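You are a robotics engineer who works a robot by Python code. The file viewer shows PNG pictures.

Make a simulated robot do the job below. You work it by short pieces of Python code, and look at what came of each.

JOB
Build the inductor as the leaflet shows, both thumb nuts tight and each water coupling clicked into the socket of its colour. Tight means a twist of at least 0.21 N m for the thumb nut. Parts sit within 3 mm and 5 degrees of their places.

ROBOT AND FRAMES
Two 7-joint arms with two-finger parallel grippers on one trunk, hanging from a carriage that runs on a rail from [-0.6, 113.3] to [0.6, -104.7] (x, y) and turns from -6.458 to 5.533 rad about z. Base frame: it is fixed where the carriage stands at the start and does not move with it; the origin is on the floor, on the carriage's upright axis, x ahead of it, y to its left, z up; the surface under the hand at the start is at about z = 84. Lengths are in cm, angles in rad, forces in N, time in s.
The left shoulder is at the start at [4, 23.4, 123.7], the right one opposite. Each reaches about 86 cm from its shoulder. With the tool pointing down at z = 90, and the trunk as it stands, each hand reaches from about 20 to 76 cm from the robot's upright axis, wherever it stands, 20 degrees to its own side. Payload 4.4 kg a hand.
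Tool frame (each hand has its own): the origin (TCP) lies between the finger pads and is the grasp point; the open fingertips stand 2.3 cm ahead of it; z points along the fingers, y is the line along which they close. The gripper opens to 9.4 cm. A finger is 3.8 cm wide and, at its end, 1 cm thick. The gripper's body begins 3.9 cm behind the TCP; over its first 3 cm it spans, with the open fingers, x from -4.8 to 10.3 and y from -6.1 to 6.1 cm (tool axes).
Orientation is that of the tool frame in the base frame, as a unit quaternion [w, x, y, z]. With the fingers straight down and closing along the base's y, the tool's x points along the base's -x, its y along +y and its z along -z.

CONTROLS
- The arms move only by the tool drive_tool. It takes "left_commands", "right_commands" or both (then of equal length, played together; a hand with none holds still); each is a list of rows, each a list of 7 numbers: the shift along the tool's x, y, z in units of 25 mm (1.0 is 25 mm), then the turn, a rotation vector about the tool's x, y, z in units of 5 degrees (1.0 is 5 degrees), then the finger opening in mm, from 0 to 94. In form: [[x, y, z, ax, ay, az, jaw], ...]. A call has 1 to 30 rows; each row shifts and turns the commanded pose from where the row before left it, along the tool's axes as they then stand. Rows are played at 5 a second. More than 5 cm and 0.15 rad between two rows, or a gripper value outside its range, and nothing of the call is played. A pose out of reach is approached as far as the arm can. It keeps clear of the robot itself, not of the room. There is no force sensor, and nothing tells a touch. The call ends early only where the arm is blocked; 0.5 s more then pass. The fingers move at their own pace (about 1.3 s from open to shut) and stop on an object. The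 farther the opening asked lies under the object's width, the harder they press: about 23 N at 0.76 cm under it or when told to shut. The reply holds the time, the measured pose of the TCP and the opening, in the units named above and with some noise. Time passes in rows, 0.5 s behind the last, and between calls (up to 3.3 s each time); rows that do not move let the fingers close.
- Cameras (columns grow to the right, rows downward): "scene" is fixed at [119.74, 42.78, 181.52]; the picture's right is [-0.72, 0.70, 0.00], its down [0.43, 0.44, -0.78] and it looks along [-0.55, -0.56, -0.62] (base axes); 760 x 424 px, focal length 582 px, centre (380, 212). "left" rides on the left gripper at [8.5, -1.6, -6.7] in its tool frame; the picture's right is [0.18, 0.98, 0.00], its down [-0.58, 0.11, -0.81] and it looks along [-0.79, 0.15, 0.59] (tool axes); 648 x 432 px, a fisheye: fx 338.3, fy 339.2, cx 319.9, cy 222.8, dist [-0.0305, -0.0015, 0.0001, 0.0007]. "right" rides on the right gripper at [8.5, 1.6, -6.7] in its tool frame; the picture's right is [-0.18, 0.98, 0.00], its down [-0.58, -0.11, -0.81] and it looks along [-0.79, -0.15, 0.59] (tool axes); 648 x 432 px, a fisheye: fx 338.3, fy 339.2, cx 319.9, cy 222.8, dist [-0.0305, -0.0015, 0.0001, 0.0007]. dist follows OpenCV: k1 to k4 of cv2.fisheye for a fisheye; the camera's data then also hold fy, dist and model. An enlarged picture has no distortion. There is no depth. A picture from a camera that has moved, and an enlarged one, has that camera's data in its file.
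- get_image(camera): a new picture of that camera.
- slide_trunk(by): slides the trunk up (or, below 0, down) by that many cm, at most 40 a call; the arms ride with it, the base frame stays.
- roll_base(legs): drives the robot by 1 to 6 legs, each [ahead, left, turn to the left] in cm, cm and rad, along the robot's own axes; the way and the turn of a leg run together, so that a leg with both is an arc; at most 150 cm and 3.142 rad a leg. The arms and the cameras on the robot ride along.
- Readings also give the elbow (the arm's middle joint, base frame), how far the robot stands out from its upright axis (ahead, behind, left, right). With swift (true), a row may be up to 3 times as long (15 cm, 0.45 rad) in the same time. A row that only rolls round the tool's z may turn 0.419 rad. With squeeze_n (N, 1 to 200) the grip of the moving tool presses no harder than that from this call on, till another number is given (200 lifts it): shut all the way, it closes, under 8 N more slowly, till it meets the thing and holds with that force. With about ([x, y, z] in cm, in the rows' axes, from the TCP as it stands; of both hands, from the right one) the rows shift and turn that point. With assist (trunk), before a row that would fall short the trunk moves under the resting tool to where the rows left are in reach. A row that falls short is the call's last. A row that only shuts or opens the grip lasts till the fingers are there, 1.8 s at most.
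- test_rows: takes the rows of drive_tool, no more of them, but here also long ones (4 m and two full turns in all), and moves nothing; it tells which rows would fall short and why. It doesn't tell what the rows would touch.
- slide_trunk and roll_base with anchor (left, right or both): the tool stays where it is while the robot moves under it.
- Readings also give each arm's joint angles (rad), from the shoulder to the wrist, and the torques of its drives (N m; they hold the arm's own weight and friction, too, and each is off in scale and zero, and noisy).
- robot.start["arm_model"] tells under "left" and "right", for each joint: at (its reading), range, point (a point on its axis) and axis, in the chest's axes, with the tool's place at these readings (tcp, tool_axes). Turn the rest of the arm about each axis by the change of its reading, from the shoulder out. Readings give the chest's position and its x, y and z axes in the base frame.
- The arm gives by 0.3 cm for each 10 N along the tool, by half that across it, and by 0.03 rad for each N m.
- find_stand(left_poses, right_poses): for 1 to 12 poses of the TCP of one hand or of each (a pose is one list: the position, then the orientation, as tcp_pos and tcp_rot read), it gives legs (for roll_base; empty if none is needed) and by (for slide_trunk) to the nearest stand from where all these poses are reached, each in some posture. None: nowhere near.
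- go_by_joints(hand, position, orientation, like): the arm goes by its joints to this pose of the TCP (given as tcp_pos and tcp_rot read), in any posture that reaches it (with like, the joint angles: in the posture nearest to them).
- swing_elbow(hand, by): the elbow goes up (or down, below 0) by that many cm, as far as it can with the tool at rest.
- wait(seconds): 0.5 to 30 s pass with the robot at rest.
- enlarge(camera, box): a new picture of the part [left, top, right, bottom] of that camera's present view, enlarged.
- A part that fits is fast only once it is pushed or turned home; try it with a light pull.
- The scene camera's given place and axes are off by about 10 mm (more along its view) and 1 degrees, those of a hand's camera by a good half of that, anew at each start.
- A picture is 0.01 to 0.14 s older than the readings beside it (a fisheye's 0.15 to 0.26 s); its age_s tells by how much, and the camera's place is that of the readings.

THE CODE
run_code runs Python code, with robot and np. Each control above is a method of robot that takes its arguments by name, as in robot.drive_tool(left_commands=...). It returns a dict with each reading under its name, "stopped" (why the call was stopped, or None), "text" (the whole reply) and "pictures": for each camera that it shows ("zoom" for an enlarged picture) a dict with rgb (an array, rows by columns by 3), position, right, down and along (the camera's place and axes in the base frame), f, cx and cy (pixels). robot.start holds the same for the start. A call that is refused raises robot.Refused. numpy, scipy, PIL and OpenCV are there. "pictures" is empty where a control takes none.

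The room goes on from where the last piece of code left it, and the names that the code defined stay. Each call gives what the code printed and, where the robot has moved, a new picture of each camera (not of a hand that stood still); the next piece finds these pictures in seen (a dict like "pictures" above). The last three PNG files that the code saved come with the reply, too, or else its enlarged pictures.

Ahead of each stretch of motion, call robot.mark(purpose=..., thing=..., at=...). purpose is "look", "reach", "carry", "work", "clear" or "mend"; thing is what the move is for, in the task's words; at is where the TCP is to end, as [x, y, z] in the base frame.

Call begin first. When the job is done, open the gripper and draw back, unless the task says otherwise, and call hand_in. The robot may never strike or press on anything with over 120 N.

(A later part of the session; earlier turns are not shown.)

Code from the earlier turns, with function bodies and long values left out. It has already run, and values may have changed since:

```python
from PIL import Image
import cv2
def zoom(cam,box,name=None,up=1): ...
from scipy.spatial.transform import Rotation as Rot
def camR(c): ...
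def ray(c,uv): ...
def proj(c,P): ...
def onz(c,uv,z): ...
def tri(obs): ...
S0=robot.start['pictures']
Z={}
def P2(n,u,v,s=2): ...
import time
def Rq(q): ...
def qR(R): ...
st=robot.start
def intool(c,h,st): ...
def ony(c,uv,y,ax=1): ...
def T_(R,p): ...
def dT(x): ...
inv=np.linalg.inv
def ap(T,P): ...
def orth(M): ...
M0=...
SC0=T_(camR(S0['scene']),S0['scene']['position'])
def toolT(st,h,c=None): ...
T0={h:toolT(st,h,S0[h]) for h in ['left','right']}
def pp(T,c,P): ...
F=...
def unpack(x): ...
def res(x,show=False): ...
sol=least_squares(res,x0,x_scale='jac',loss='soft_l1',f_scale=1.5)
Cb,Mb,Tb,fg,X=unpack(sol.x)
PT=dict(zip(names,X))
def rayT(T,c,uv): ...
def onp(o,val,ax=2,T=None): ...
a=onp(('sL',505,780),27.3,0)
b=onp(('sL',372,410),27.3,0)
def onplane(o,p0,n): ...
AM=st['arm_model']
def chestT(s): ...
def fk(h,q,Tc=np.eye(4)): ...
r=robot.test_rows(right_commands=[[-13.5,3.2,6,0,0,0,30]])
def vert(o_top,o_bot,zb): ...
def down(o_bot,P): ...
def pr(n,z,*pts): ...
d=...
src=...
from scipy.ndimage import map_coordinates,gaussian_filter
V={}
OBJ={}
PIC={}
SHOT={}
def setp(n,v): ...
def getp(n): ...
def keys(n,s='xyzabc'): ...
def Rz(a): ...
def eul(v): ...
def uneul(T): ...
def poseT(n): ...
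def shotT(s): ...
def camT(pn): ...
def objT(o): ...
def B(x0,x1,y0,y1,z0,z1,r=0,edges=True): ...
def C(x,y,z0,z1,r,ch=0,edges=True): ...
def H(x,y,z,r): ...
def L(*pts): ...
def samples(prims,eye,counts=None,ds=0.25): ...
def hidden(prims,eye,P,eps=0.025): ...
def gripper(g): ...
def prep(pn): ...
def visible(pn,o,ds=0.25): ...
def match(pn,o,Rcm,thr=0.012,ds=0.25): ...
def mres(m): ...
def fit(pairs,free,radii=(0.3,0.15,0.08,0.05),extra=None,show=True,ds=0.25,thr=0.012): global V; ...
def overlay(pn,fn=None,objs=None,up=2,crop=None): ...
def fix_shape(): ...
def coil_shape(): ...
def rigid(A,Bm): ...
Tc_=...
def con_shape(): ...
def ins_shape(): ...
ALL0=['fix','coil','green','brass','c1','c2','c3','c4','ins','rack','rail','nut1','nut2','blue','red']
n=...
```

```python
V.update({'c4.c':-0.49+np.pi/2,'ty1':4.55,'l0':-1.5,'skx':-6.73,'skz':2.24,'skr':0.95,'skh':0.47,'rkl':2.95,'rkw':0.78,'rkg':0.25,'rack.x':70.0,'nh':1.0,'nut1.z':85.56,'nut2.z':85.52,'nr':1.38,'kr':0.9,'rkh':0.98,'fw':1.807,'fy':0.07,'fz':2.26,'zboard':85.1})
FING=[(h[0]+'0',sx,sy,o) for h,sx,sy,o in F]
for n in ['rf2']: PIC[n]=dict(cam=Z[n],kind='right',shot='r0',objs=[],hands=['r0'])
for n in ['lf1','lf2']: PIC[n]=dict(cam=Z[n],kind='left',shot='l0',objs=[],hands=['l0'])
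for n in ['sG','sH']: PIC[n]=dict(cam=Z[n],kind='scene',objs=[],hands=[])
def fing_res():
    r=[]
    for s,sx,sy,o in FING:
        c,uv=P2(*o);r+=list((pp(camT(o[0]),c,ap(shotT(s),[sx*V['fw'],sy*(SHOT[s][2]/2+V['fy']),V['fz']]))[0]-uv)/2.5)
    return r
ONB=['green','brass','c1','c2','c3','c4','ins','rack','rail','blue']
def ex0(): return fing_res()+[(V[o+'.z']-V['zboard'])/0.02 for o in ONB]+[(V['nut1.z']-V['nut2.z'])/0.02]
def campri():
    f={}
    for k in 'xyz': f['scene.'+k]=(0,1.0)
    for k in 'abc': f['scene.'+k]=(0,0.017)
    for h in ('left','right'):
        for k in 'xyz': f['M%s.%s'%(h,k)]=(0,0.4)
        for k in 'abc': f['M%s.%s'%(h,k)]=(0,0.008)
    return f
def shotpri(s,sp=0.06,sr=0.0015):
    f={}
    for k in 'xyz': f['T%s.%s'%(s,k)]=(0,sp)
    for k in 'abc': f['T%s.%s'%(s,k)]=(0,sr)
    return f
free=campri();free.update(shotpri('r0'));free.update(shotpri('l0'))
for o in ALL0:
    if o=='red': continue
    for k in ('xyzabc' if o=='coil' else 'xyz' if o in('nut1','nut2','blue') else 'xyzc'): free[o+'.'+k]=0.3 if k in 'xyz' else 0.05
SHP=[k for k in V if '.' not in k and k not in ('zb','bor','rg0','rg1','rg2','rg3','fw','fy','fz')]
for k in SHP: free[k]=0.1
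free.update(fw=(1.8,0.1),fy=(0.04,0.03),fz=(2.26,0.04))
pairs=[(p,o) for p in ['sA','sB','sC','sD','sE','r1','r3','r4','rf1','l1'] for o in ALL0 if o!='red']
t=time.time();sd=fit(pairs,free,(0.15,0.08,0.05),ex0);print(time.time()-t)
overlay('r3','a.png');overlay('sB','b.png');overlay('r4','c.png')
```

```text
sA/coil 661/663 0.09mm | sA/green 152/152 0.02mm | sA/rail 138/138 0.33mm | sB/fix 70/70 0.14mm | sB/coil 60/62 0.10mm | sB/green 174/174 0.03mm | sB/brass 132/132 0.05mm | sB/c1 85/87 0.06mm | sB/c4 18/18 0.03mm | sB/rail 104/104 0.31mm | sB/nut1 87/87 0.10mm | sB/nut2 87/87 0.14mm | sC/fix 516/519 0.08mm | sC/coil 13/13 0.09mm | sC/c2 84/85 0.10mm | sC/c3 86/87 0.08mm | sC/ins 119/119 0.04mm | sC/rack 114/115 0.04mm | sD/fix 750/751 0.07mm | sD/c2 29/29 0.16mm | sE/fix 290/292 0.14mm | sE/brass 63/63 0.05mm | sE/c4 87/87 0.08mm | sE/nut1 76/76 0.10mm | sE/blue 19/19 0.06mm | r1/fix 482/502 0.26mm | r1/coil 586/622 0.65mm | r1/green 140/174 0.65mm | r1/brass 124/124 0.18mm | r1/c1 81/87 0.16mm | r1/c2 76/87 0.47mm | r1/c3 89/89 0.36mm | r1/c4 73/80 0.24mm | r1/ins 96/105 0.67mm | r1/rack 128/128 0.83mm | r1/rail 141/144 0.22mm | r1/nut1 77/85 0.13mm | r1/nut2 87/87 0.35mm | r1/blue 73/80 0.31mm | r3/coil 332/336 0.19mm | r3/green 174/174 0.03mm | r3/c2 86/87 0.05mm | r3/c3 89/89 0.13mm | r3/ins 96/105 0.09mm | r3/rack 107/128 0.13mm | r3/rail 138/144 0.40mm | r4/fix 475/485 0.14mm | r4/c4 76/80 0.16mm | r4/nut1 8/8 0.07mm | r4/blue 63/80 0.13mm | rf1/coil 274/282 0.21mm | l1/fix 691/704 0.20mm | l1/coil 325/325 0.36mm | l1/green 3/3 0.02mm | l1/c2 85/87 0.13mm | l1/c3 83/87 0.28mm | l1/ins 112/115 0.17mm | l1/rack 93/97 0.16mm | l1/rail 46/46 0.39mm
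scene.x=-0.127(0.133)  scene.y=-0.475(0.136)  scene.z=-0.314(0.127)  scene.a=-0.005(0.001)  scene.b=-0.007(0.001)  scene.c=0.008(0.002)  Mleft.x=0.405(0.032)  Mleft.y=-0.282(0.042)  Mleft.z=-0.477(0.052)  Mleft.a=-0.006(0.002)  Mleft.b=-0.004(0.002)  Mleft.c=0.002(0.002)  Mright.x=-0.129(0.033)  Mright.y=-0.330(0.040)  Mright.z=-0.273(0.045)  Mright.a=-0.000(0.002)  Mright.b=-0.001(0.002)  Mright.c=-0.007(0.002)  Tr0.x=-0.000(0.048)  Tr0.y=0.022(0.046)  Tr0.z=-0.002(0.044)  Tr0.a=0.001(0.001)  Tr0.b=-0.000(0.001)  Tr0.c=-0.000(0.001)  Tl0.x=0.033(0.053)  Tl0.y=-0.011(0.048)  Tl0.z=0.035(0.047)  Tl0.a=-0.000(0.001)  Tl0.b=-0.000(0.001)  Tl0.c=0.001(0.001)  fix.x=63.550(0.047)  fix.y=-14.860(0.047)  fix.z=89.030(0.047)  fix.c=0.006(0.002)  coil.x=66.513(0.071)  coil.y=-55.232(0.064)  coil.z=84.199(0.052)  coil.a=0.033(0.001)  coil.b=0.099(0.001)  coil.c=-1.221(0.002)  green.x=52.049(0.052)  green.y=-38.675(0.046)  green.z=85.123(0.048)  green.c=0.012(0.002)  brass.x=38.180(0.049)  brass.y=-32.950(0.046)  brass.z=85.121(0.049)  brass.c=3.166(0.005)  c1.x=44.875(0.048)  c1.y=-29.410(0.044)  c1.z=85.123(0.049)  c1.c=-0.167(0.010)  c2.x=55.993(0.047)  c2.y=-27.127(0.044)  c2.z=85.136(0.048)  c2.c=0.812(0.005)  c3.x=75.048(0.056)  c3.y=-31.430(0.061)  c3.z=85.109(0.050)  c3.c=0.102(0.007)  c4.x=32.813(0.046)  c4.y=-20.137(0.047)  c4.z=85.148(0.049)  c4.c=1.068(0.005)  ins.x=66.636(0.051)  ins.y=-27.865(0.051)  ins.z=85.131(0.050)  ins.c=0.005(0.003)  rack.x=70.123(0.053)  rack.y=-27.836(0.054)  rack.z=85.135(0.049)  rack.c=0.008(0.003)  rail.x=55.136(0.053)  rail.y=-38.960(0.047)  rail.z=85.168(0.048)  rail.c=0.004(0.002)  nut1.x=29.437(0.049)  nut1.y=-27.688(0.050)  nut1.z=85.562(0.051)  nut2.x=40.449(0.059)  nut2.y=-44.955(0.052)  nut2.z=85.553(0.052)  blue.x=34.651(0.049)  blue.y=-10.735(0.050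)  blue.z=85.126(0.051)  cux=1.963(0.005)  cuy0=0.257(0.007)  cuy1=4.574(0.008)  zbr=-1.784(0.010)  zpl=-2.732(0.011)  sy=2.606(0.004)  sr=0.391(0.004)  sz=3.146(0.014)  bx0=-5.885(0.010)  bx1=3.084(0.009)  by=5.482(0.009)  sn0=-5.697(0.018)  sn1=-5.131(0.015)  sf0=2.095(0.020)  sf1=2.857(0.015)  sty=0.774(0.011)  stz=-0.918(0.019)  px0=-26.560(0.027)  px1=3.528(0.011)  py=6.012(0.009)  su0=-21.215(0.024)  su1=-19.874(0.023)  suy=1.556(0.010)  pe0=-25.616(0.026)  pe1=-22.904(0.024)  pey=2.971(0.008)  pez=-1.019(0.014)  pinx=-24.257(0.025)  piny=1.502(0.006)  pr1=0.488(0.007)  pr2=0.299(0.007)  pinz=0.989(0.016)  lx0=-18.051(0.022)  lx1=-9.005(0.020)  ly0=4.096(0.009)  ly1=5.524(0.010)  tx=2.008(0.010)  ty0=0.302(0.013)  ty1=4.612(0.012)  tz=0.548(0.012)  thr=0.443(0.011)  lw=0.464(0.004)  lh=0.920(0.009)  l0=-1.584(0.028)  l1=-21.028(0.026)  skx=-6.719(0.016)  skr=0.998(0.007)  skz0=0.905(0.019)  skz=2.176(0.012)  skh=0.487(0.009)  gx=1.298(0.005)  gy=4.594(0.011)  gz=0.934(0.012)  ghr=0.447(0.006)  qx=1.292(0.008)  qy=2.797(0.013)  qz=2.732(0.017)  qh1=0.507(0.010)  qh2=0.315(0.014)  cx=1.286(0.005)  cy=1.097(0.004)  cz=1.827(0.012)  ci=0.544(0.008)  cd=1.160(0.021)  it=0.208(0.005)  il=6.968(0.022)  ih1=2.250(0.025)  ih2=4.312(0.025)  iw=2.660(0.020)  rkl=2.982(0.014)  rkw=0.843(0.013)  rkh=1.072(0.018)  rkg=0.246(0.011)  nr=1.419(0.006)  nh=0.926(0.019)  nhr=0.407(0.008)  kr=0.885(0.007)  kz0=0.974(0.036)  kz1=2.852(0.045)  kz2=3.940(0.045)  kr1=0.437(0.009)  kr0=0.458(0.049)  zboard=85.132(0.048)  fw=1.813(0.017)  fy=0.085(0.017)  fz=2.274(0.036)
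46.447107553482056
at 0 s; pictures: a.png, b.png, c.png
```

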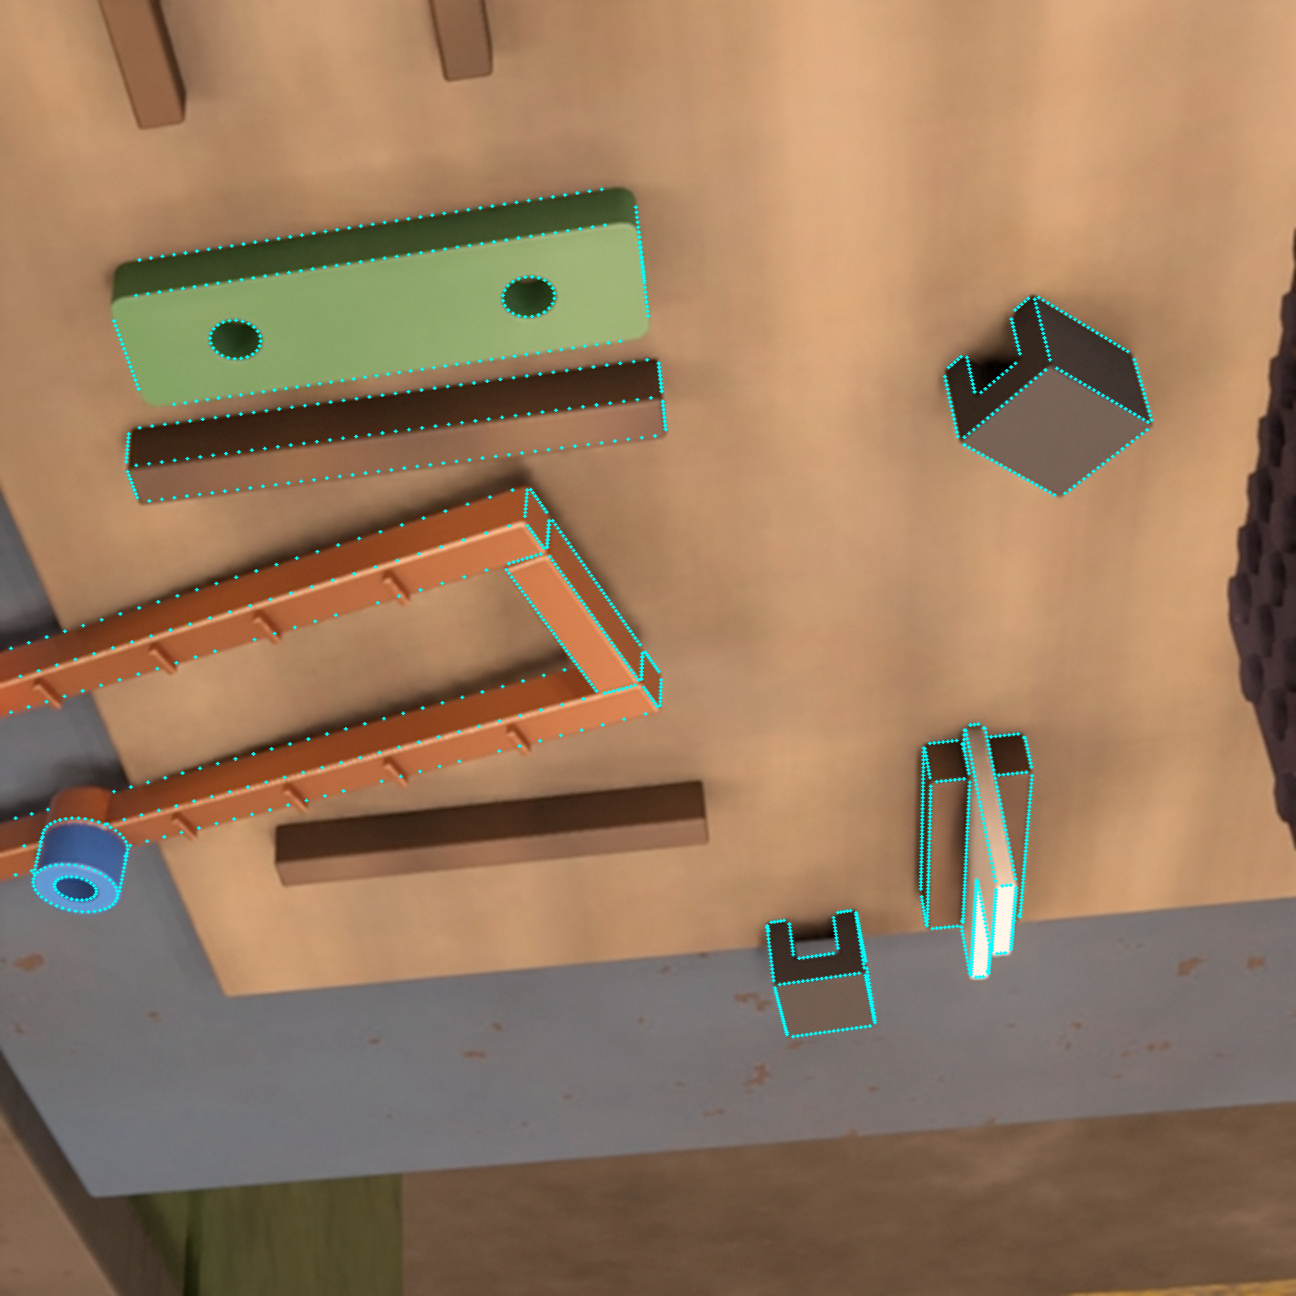

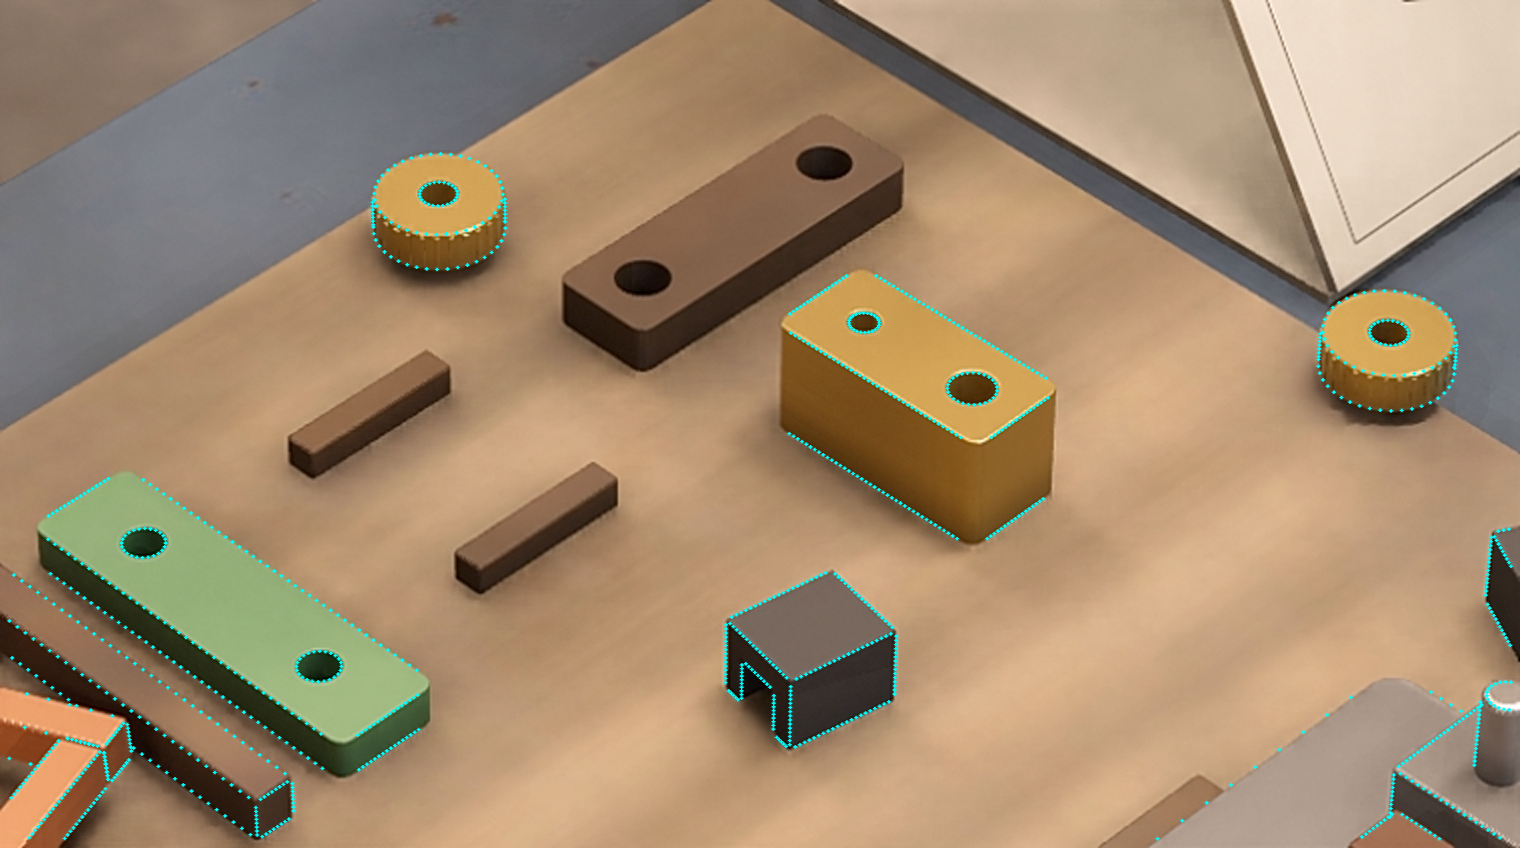

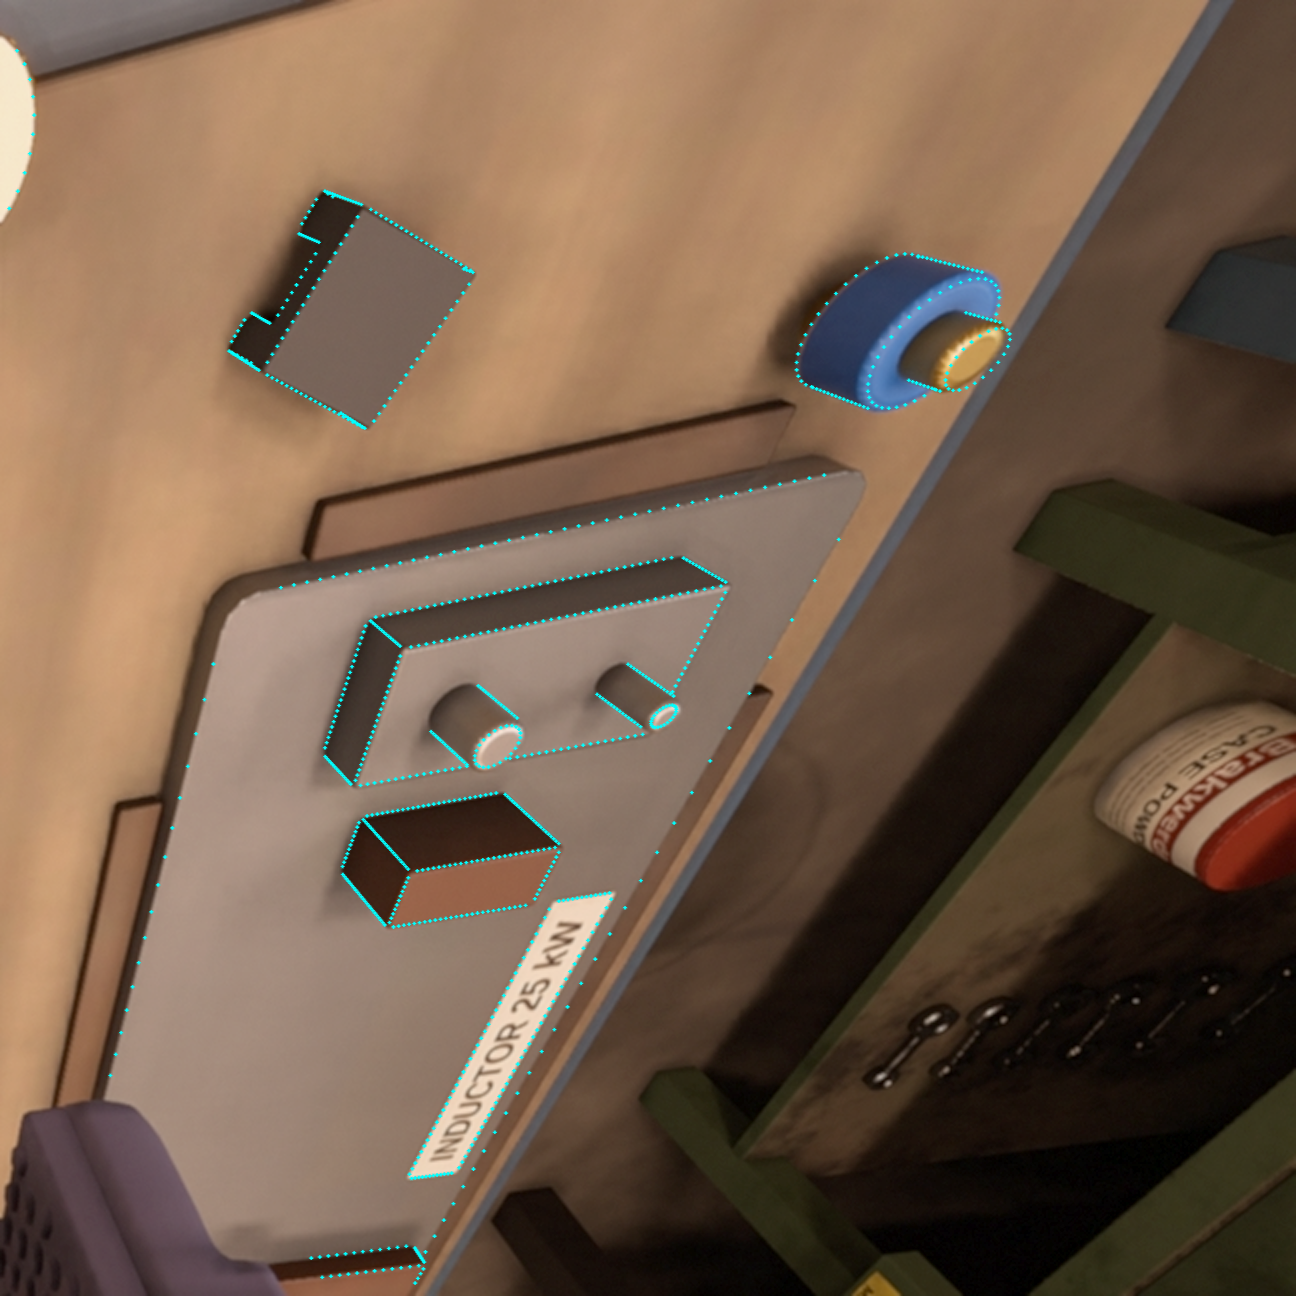

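```python
def brief(r):
    print('t',r.get('time_s'),'stopped',r['stopped'])
    for k in ['left_tcp_pos','left_tcp_rot','left_finger_gap','left_joint angles','left_joint torques','left_elbow','right_tcp_pos','right_elbow','robot x, y, heading','chest position']: print(' ',k,r.get(k))
robot.mark(purpose='reach',thing='insulator',at=[68.0,-27.9,89.6])
r=robot.slide_trunk(by=5,anchor='left');brief(r)
r=robot.roll_base(legs=[[0,-14,0],[0,-11,-0.35]]);brief(r);print(r['text'])
LAST=r
```

```text
t 1.5 stopped None
  left_tcp_pos [56.96, 6.22, 113.04]
  left_tcp_rot [0.0, 0.0, 1.0, -0.001]
  left_finger_gap 9.41
  left_joint angles [1.255, 0.291, -1.063, 1.497, 1.215, -1.943, 1.061]
  left_joint torques [25.05, 0.19, 12.71, 3.74, 0.14, -0.2, -0.07]
  left_elbow [39.46, 31.46, 118.46]
  right_tcp_pos [34.61, -35.63, 114.89]
  right_elbow [14.25, -58.73, 119.76]
  robot x, y, heading [0.1, -0.16, -0.001]
  chest position [-0.04, 0.01, 128.53]
t 4.2 stopped None
  left_tcp_pos [55.85, -38.0, 113.1]
  left_tcp_rot [0.0, 0.169, 0.986, 0.0]
  left_finger_gap 9.41
  left_joint angles [1.255, 0.291, -1.063, 1.497, 1.215, -1.943, 1.061]
  left_joint torques [24.5, 0.1, 12.22, 3.61, 0.02, -0.15, -0.1]
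  left_elbow [47.59, -8.26, 118.6]
  right_tcp_pos [20.93, -69.96, 114.94]
  right_elbow [-5.84, -84.8, 119.76]
  robot x, y, heading [0.15, -24.54, -0.338]
  chest position [0.25, -24.92, 128.49]
time_s: 4.2
left_tcp_pos: [55.85, -38.0, 113.1]
left_tcp_rot: [0.0, 0.169, 0.986, 0.0]
left_finger_gap: 9.41
left_joint angles: [1.255, 0.291, -1.063, 1.497, 1.215, -1.943, 1.061]
left_joint torques: [24.5, 0.1, 12.22, 3.61, 0.02, -0.15, -0.1]
left_elbow: [47.59, -8.26, 118.6]
right_tcp_pos: [20.93, -69.96, 114.94]
right_tcp_rot: [0.0, 0.17, 0.985, -0.001]
right_finger_gap: 9.41
right_joint angles: [0.66, 1.251, -0.435, 2.349, 1.562, -1.923, 0.944]
right_joint torques: [10.03, 9.68, 6.18, -0.07, 0.2, -0.22, 0.05]
right_elbow: [-5.84, -84.8, 119.76]
trunk travel left (down, up): [-42.2, 34.8]
robot x, y, heading: [0.15, -24.54, -0.338]
stands out: [62.1, 9.4, 39.5, 66.7]
chest position: [0.25, -24.92, 128.49]
chest axes: [[0.9427, -0.3337, 0.0001], [0.3337, 0.9427, -0.0003], [0.0, 0.0003, 1.0]]
at 4 s; pictures: scene, right, left
```

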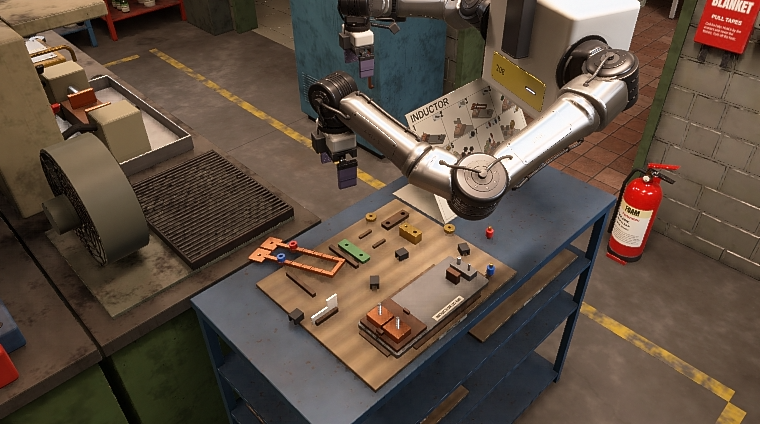

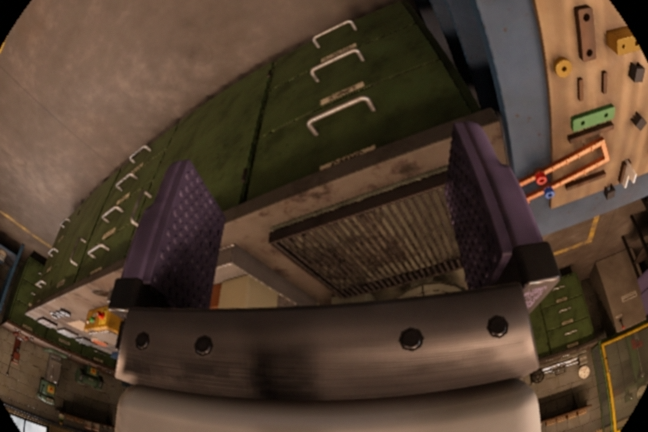

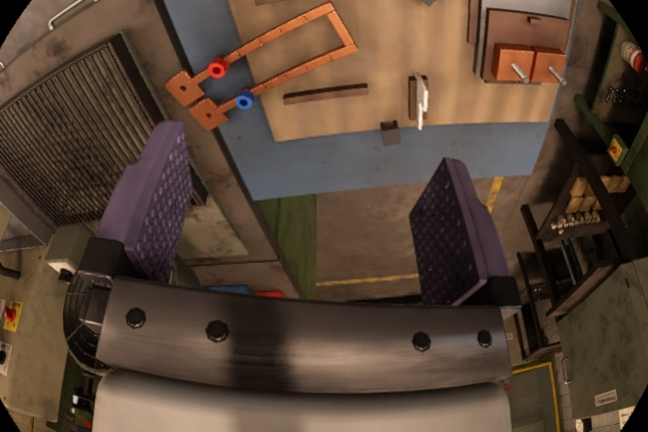

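```python
def projT(Tc,c,P):
    d=dict(c,position=Tc[:3,3],right=Tc[:3,0],down=Tc[:3,1],along=Tc[:3,2]);return proj(d,P)
def newshot(name,h='left',st=None,gap=None):
    st=st or LAST
    c=robot.get_image(camera=h)['pictures'][h]
    T2=T_(camR(c),c['position'])@inv(M0[h]);T1=toolT(st,h)
    print('shot',name,'cam-derived',uneul(T2@FLIP),'minus reading',T2[:3,3]-T1[:3,3],Rot.from_matrix(T2[:3,:3]@T1[:3,:3].T).as_rotvec(),'age',c['age_s'])
    SHOT[name]=(h,T2,gap if gap is not None else st[h+'_finger_gap']);setp('T'+name,np.zeros(6));return name
FLIP=T_(np.diag([-1.,1,-1]),[0,0,0])
def snap(pn,kind,P,hw,shot=None,objs=None,hands=None,minbox=None):
    P=np.array(P,float)
    PIC[pn]=dict(kind=kind,shot=shot,objs=list(objs or ALL0),hands=hands if hands is not None else ([shot] if shot else []))
    Tc=camT(pn);c=S0[kind];uv=projT(Tc,c,P)[0];d=np.linalg.norm(P-Tc[:3,3]);hp=c['f']*np.arctan(hw/d)
    if kind=='scene': hp=max(hp,35.4);box=[uv[0]-hp*1.79,uv[1]-hp,uv[0]+hp*1.79,uv[1]+hp];Wd,Ht=760,424
    else: hp=max(hp,minbox or 50);box=[uv[0]-hp,uv[1]-hp,uv[0]+hp,uv[1]+hp];Wd,Ht=648,432
    box=[int(round(np.clip(b,0,m))) for b,m in zip(box,(Wd,Ht,Wd,Ht))]
    Z[pn]=PIC[pn]['cam']=zoom(kind,box);return pn
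def show(pn,fn,up=2): Image.fromarray(cv2.resize(Z[pn]['rgb'],None,fx=up,fy=up,interpolation=cv2.INTER_CUBIC)).save(fn)
newshot('l1')
zoom('scene',[400,85,520,152],'a.png',2)
snap('sK','scene',[29,-18,86],5,hands=[]);overlay('sK','b.png')
snap('l1a','left',[68,-29,86],7,'l1');snap('l1b','left',[63,-48,86],9,'l1');snap('l1c','left',[62.5,-15,89],6,'l1');snap('l1d','left',[60,-38,86],6,'l1')
overlay('l1a','c.png')
```

```text
shot l1 cam-derived [ 55.945 -37.924 113.309  -0.001   0.     -0.341] minus reading [0.095 0.076 0.209] [-0.     0.    -0.001] age 0.197
at 4 s; pictures: a.png, b.png, c.png
```

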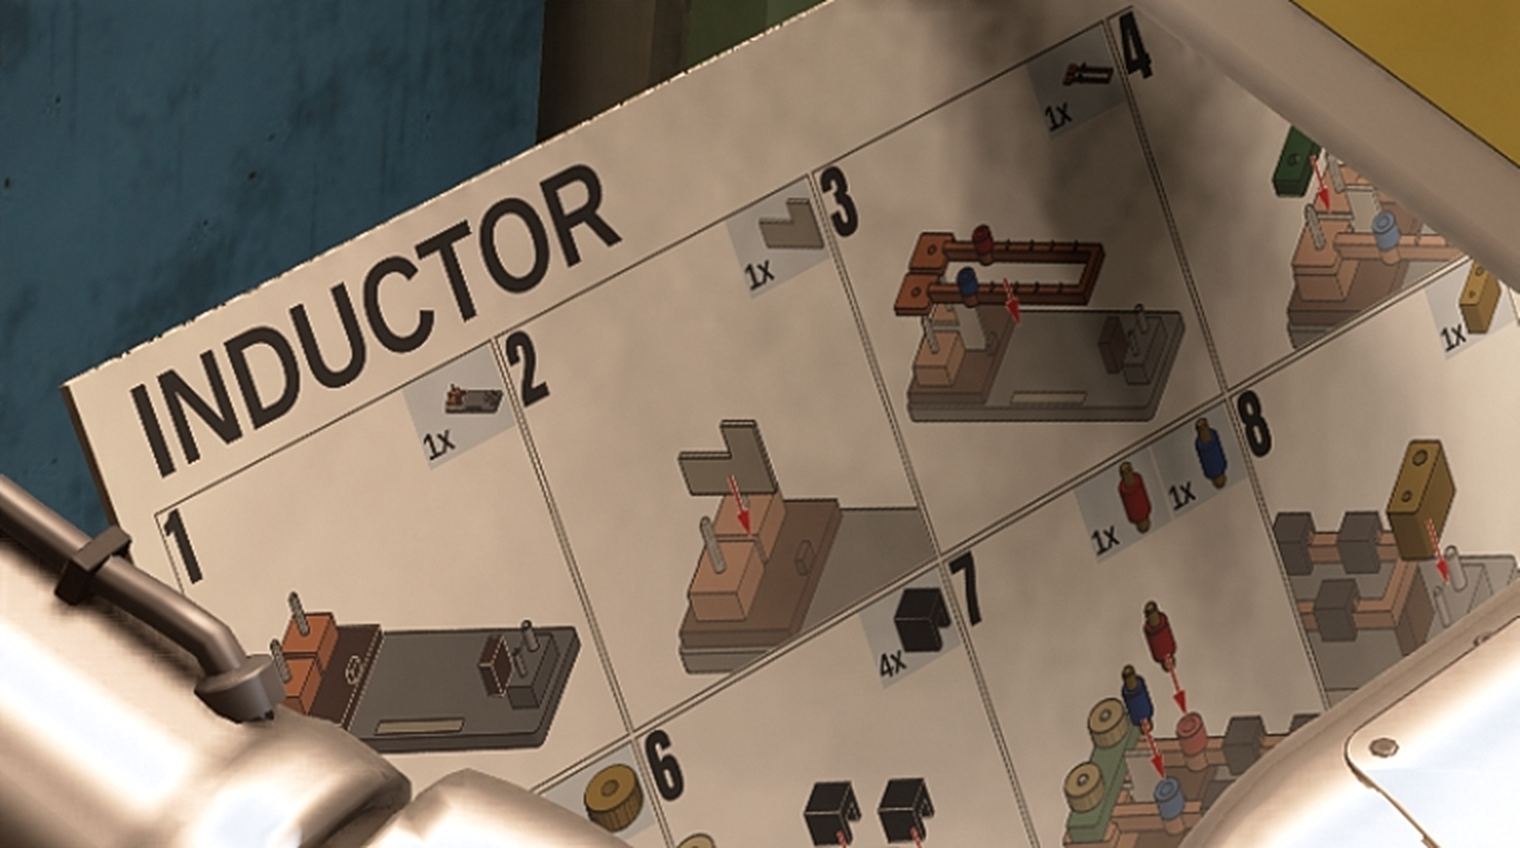

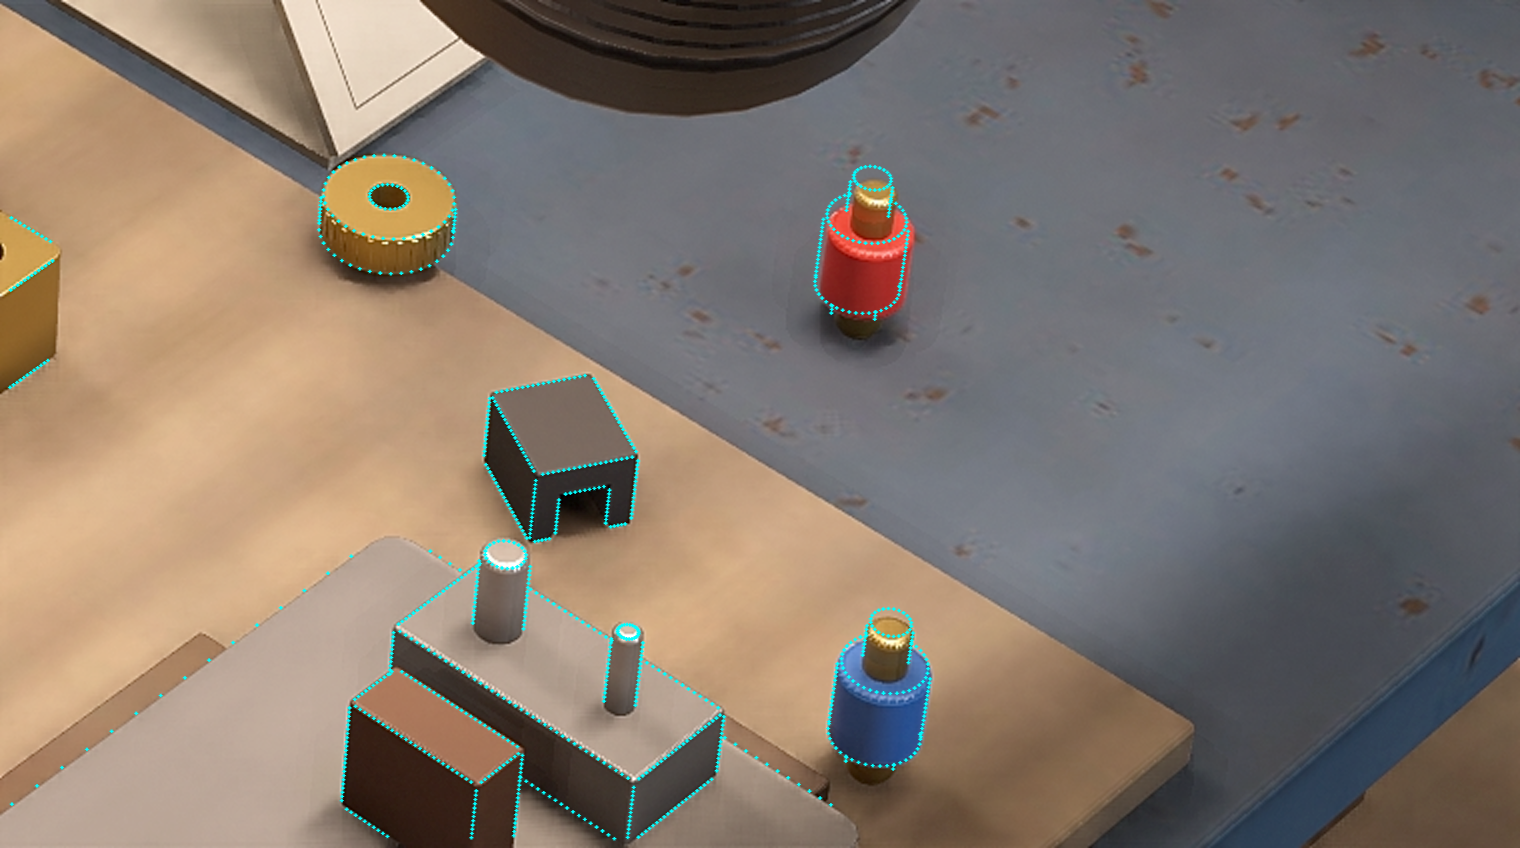

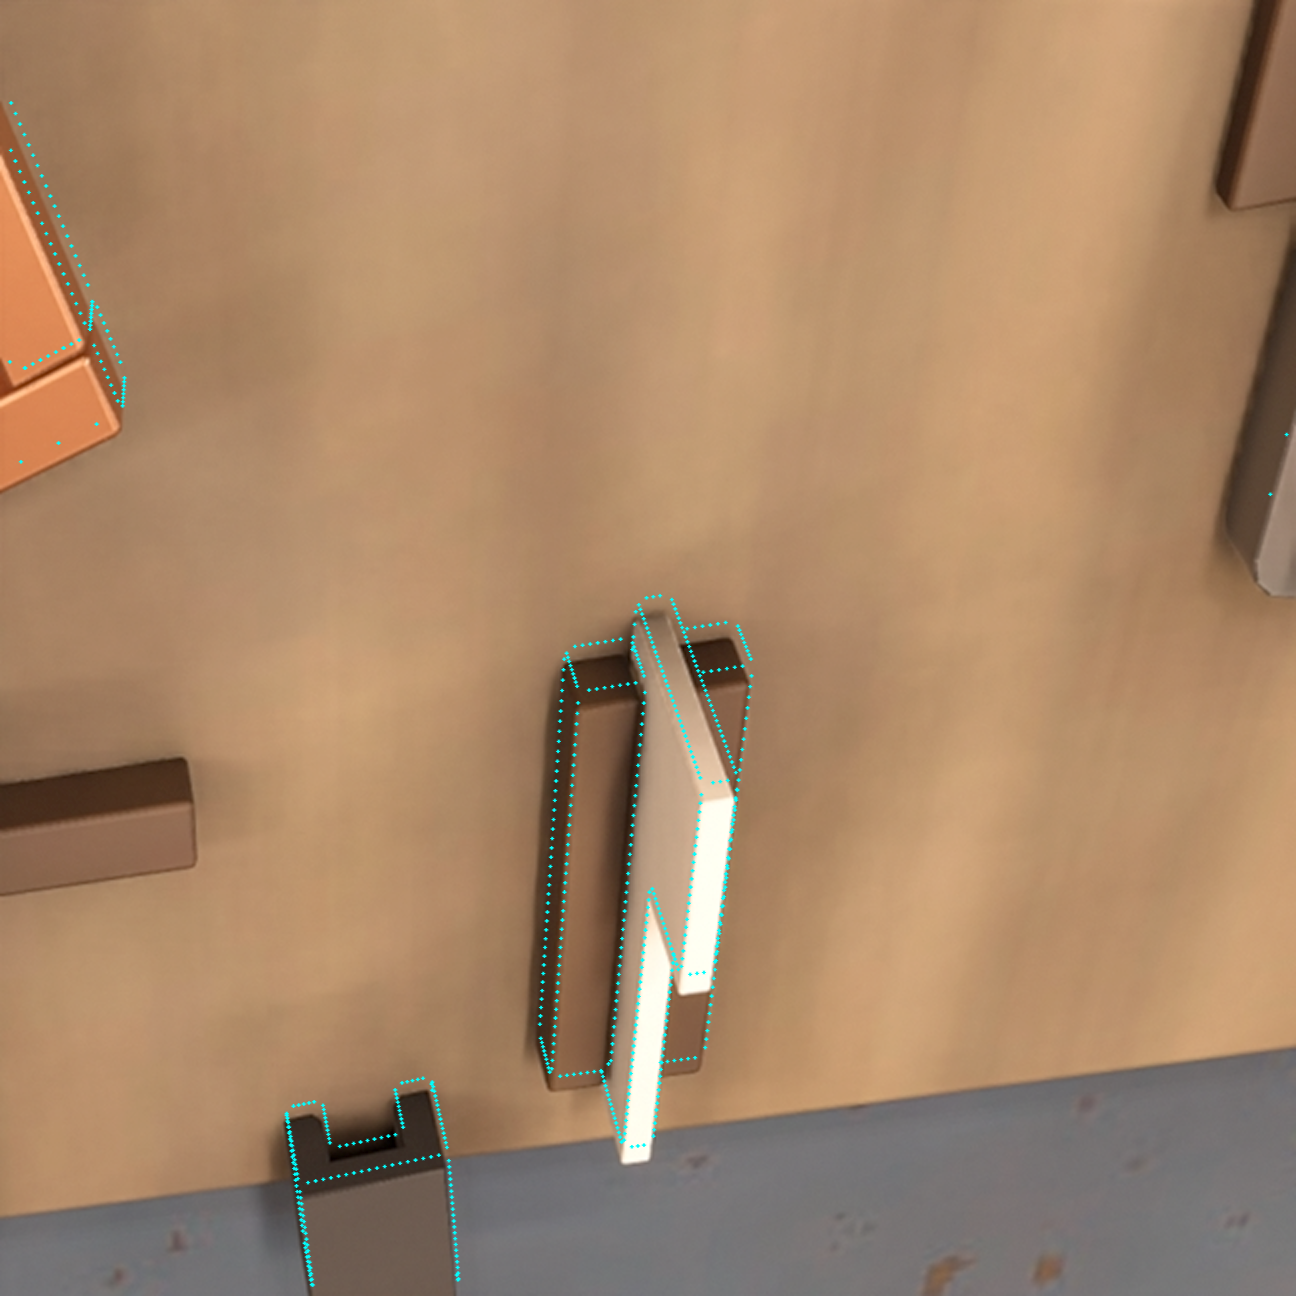

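```python
L1=[(p,o) for p in ['l1a','l1b','l1c','l1d'] for o in ['fix','coil','ins','rack','c3','rail','green','c2']]
fit(L1,shotpri('l1',0.2,0.003),(0.4,0.2,0.1,0.05));print(uneul(shotT('l1')@FLIP))
V.update({'kz1':2.75,'kz2':3.75,'red.x':23.3,'red.y':-19.7,'red.z':84.0})
fit([('sK','blue'),('sK','red'),('r4','blue'),('r2','red'),('r2','blue')],{k:0.2 for k in keys('blue','xy')+keys('red','xyz')+['kr','kz0','kz1','kz2','kr1','kr0']},(0.25,0.15,0.08,0.05))
overlay('sK','a.png');overlay('l1b','b.png');overlay('l1c','c.png')
```

```text
l1a/coil 46/46 0.13mm | l1a/ins 112/113 0.15mm | l1a/rack 128/129 0.23mm | l1a/c3 70/71 0.13mm | l1b/coil 535/538 0.14mm | l1b/rail 84/86 0.19mm | l1c/fix 581/589 0.11mm | l1d/coil 214/219 0.09mm | l1d/rail 18/18 0.11mm
Tl1.x=0.153(0.022)  Tl1.y=-0.013(0.018)  Tl1.z=0.196(0.011)  Tl1.a=-0.000(0.001)  Tl1.b=-0.001(0.001)  Tl1.c=0.000(0.000)
[ 55.796 -37.886 113.113  -0.     -0.001  -0.341]
sK/blue 81/82 0.08mm | sK/red 82/82 0.16mm | r4/blue 73/80 0.11mm | r2/red 74/79 0.23mm | r2/blue 80/80 0.25mm
blue.x=34.654(0.007)  blue.y=-10.726(0.009)  red.x=23.183(0.008)  red.y=-19.803(0.010)  red.z=83.935(0.021)  kr=0.888(0.005)  kz0=0.970(0.022)  kz1=2.647(0.021)  kz2=3.732(0.015)  kr1=0.433(0.005)  kr0=0.453(0.042)
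at 4 s; pictures: a.png, b.png, c.png
```

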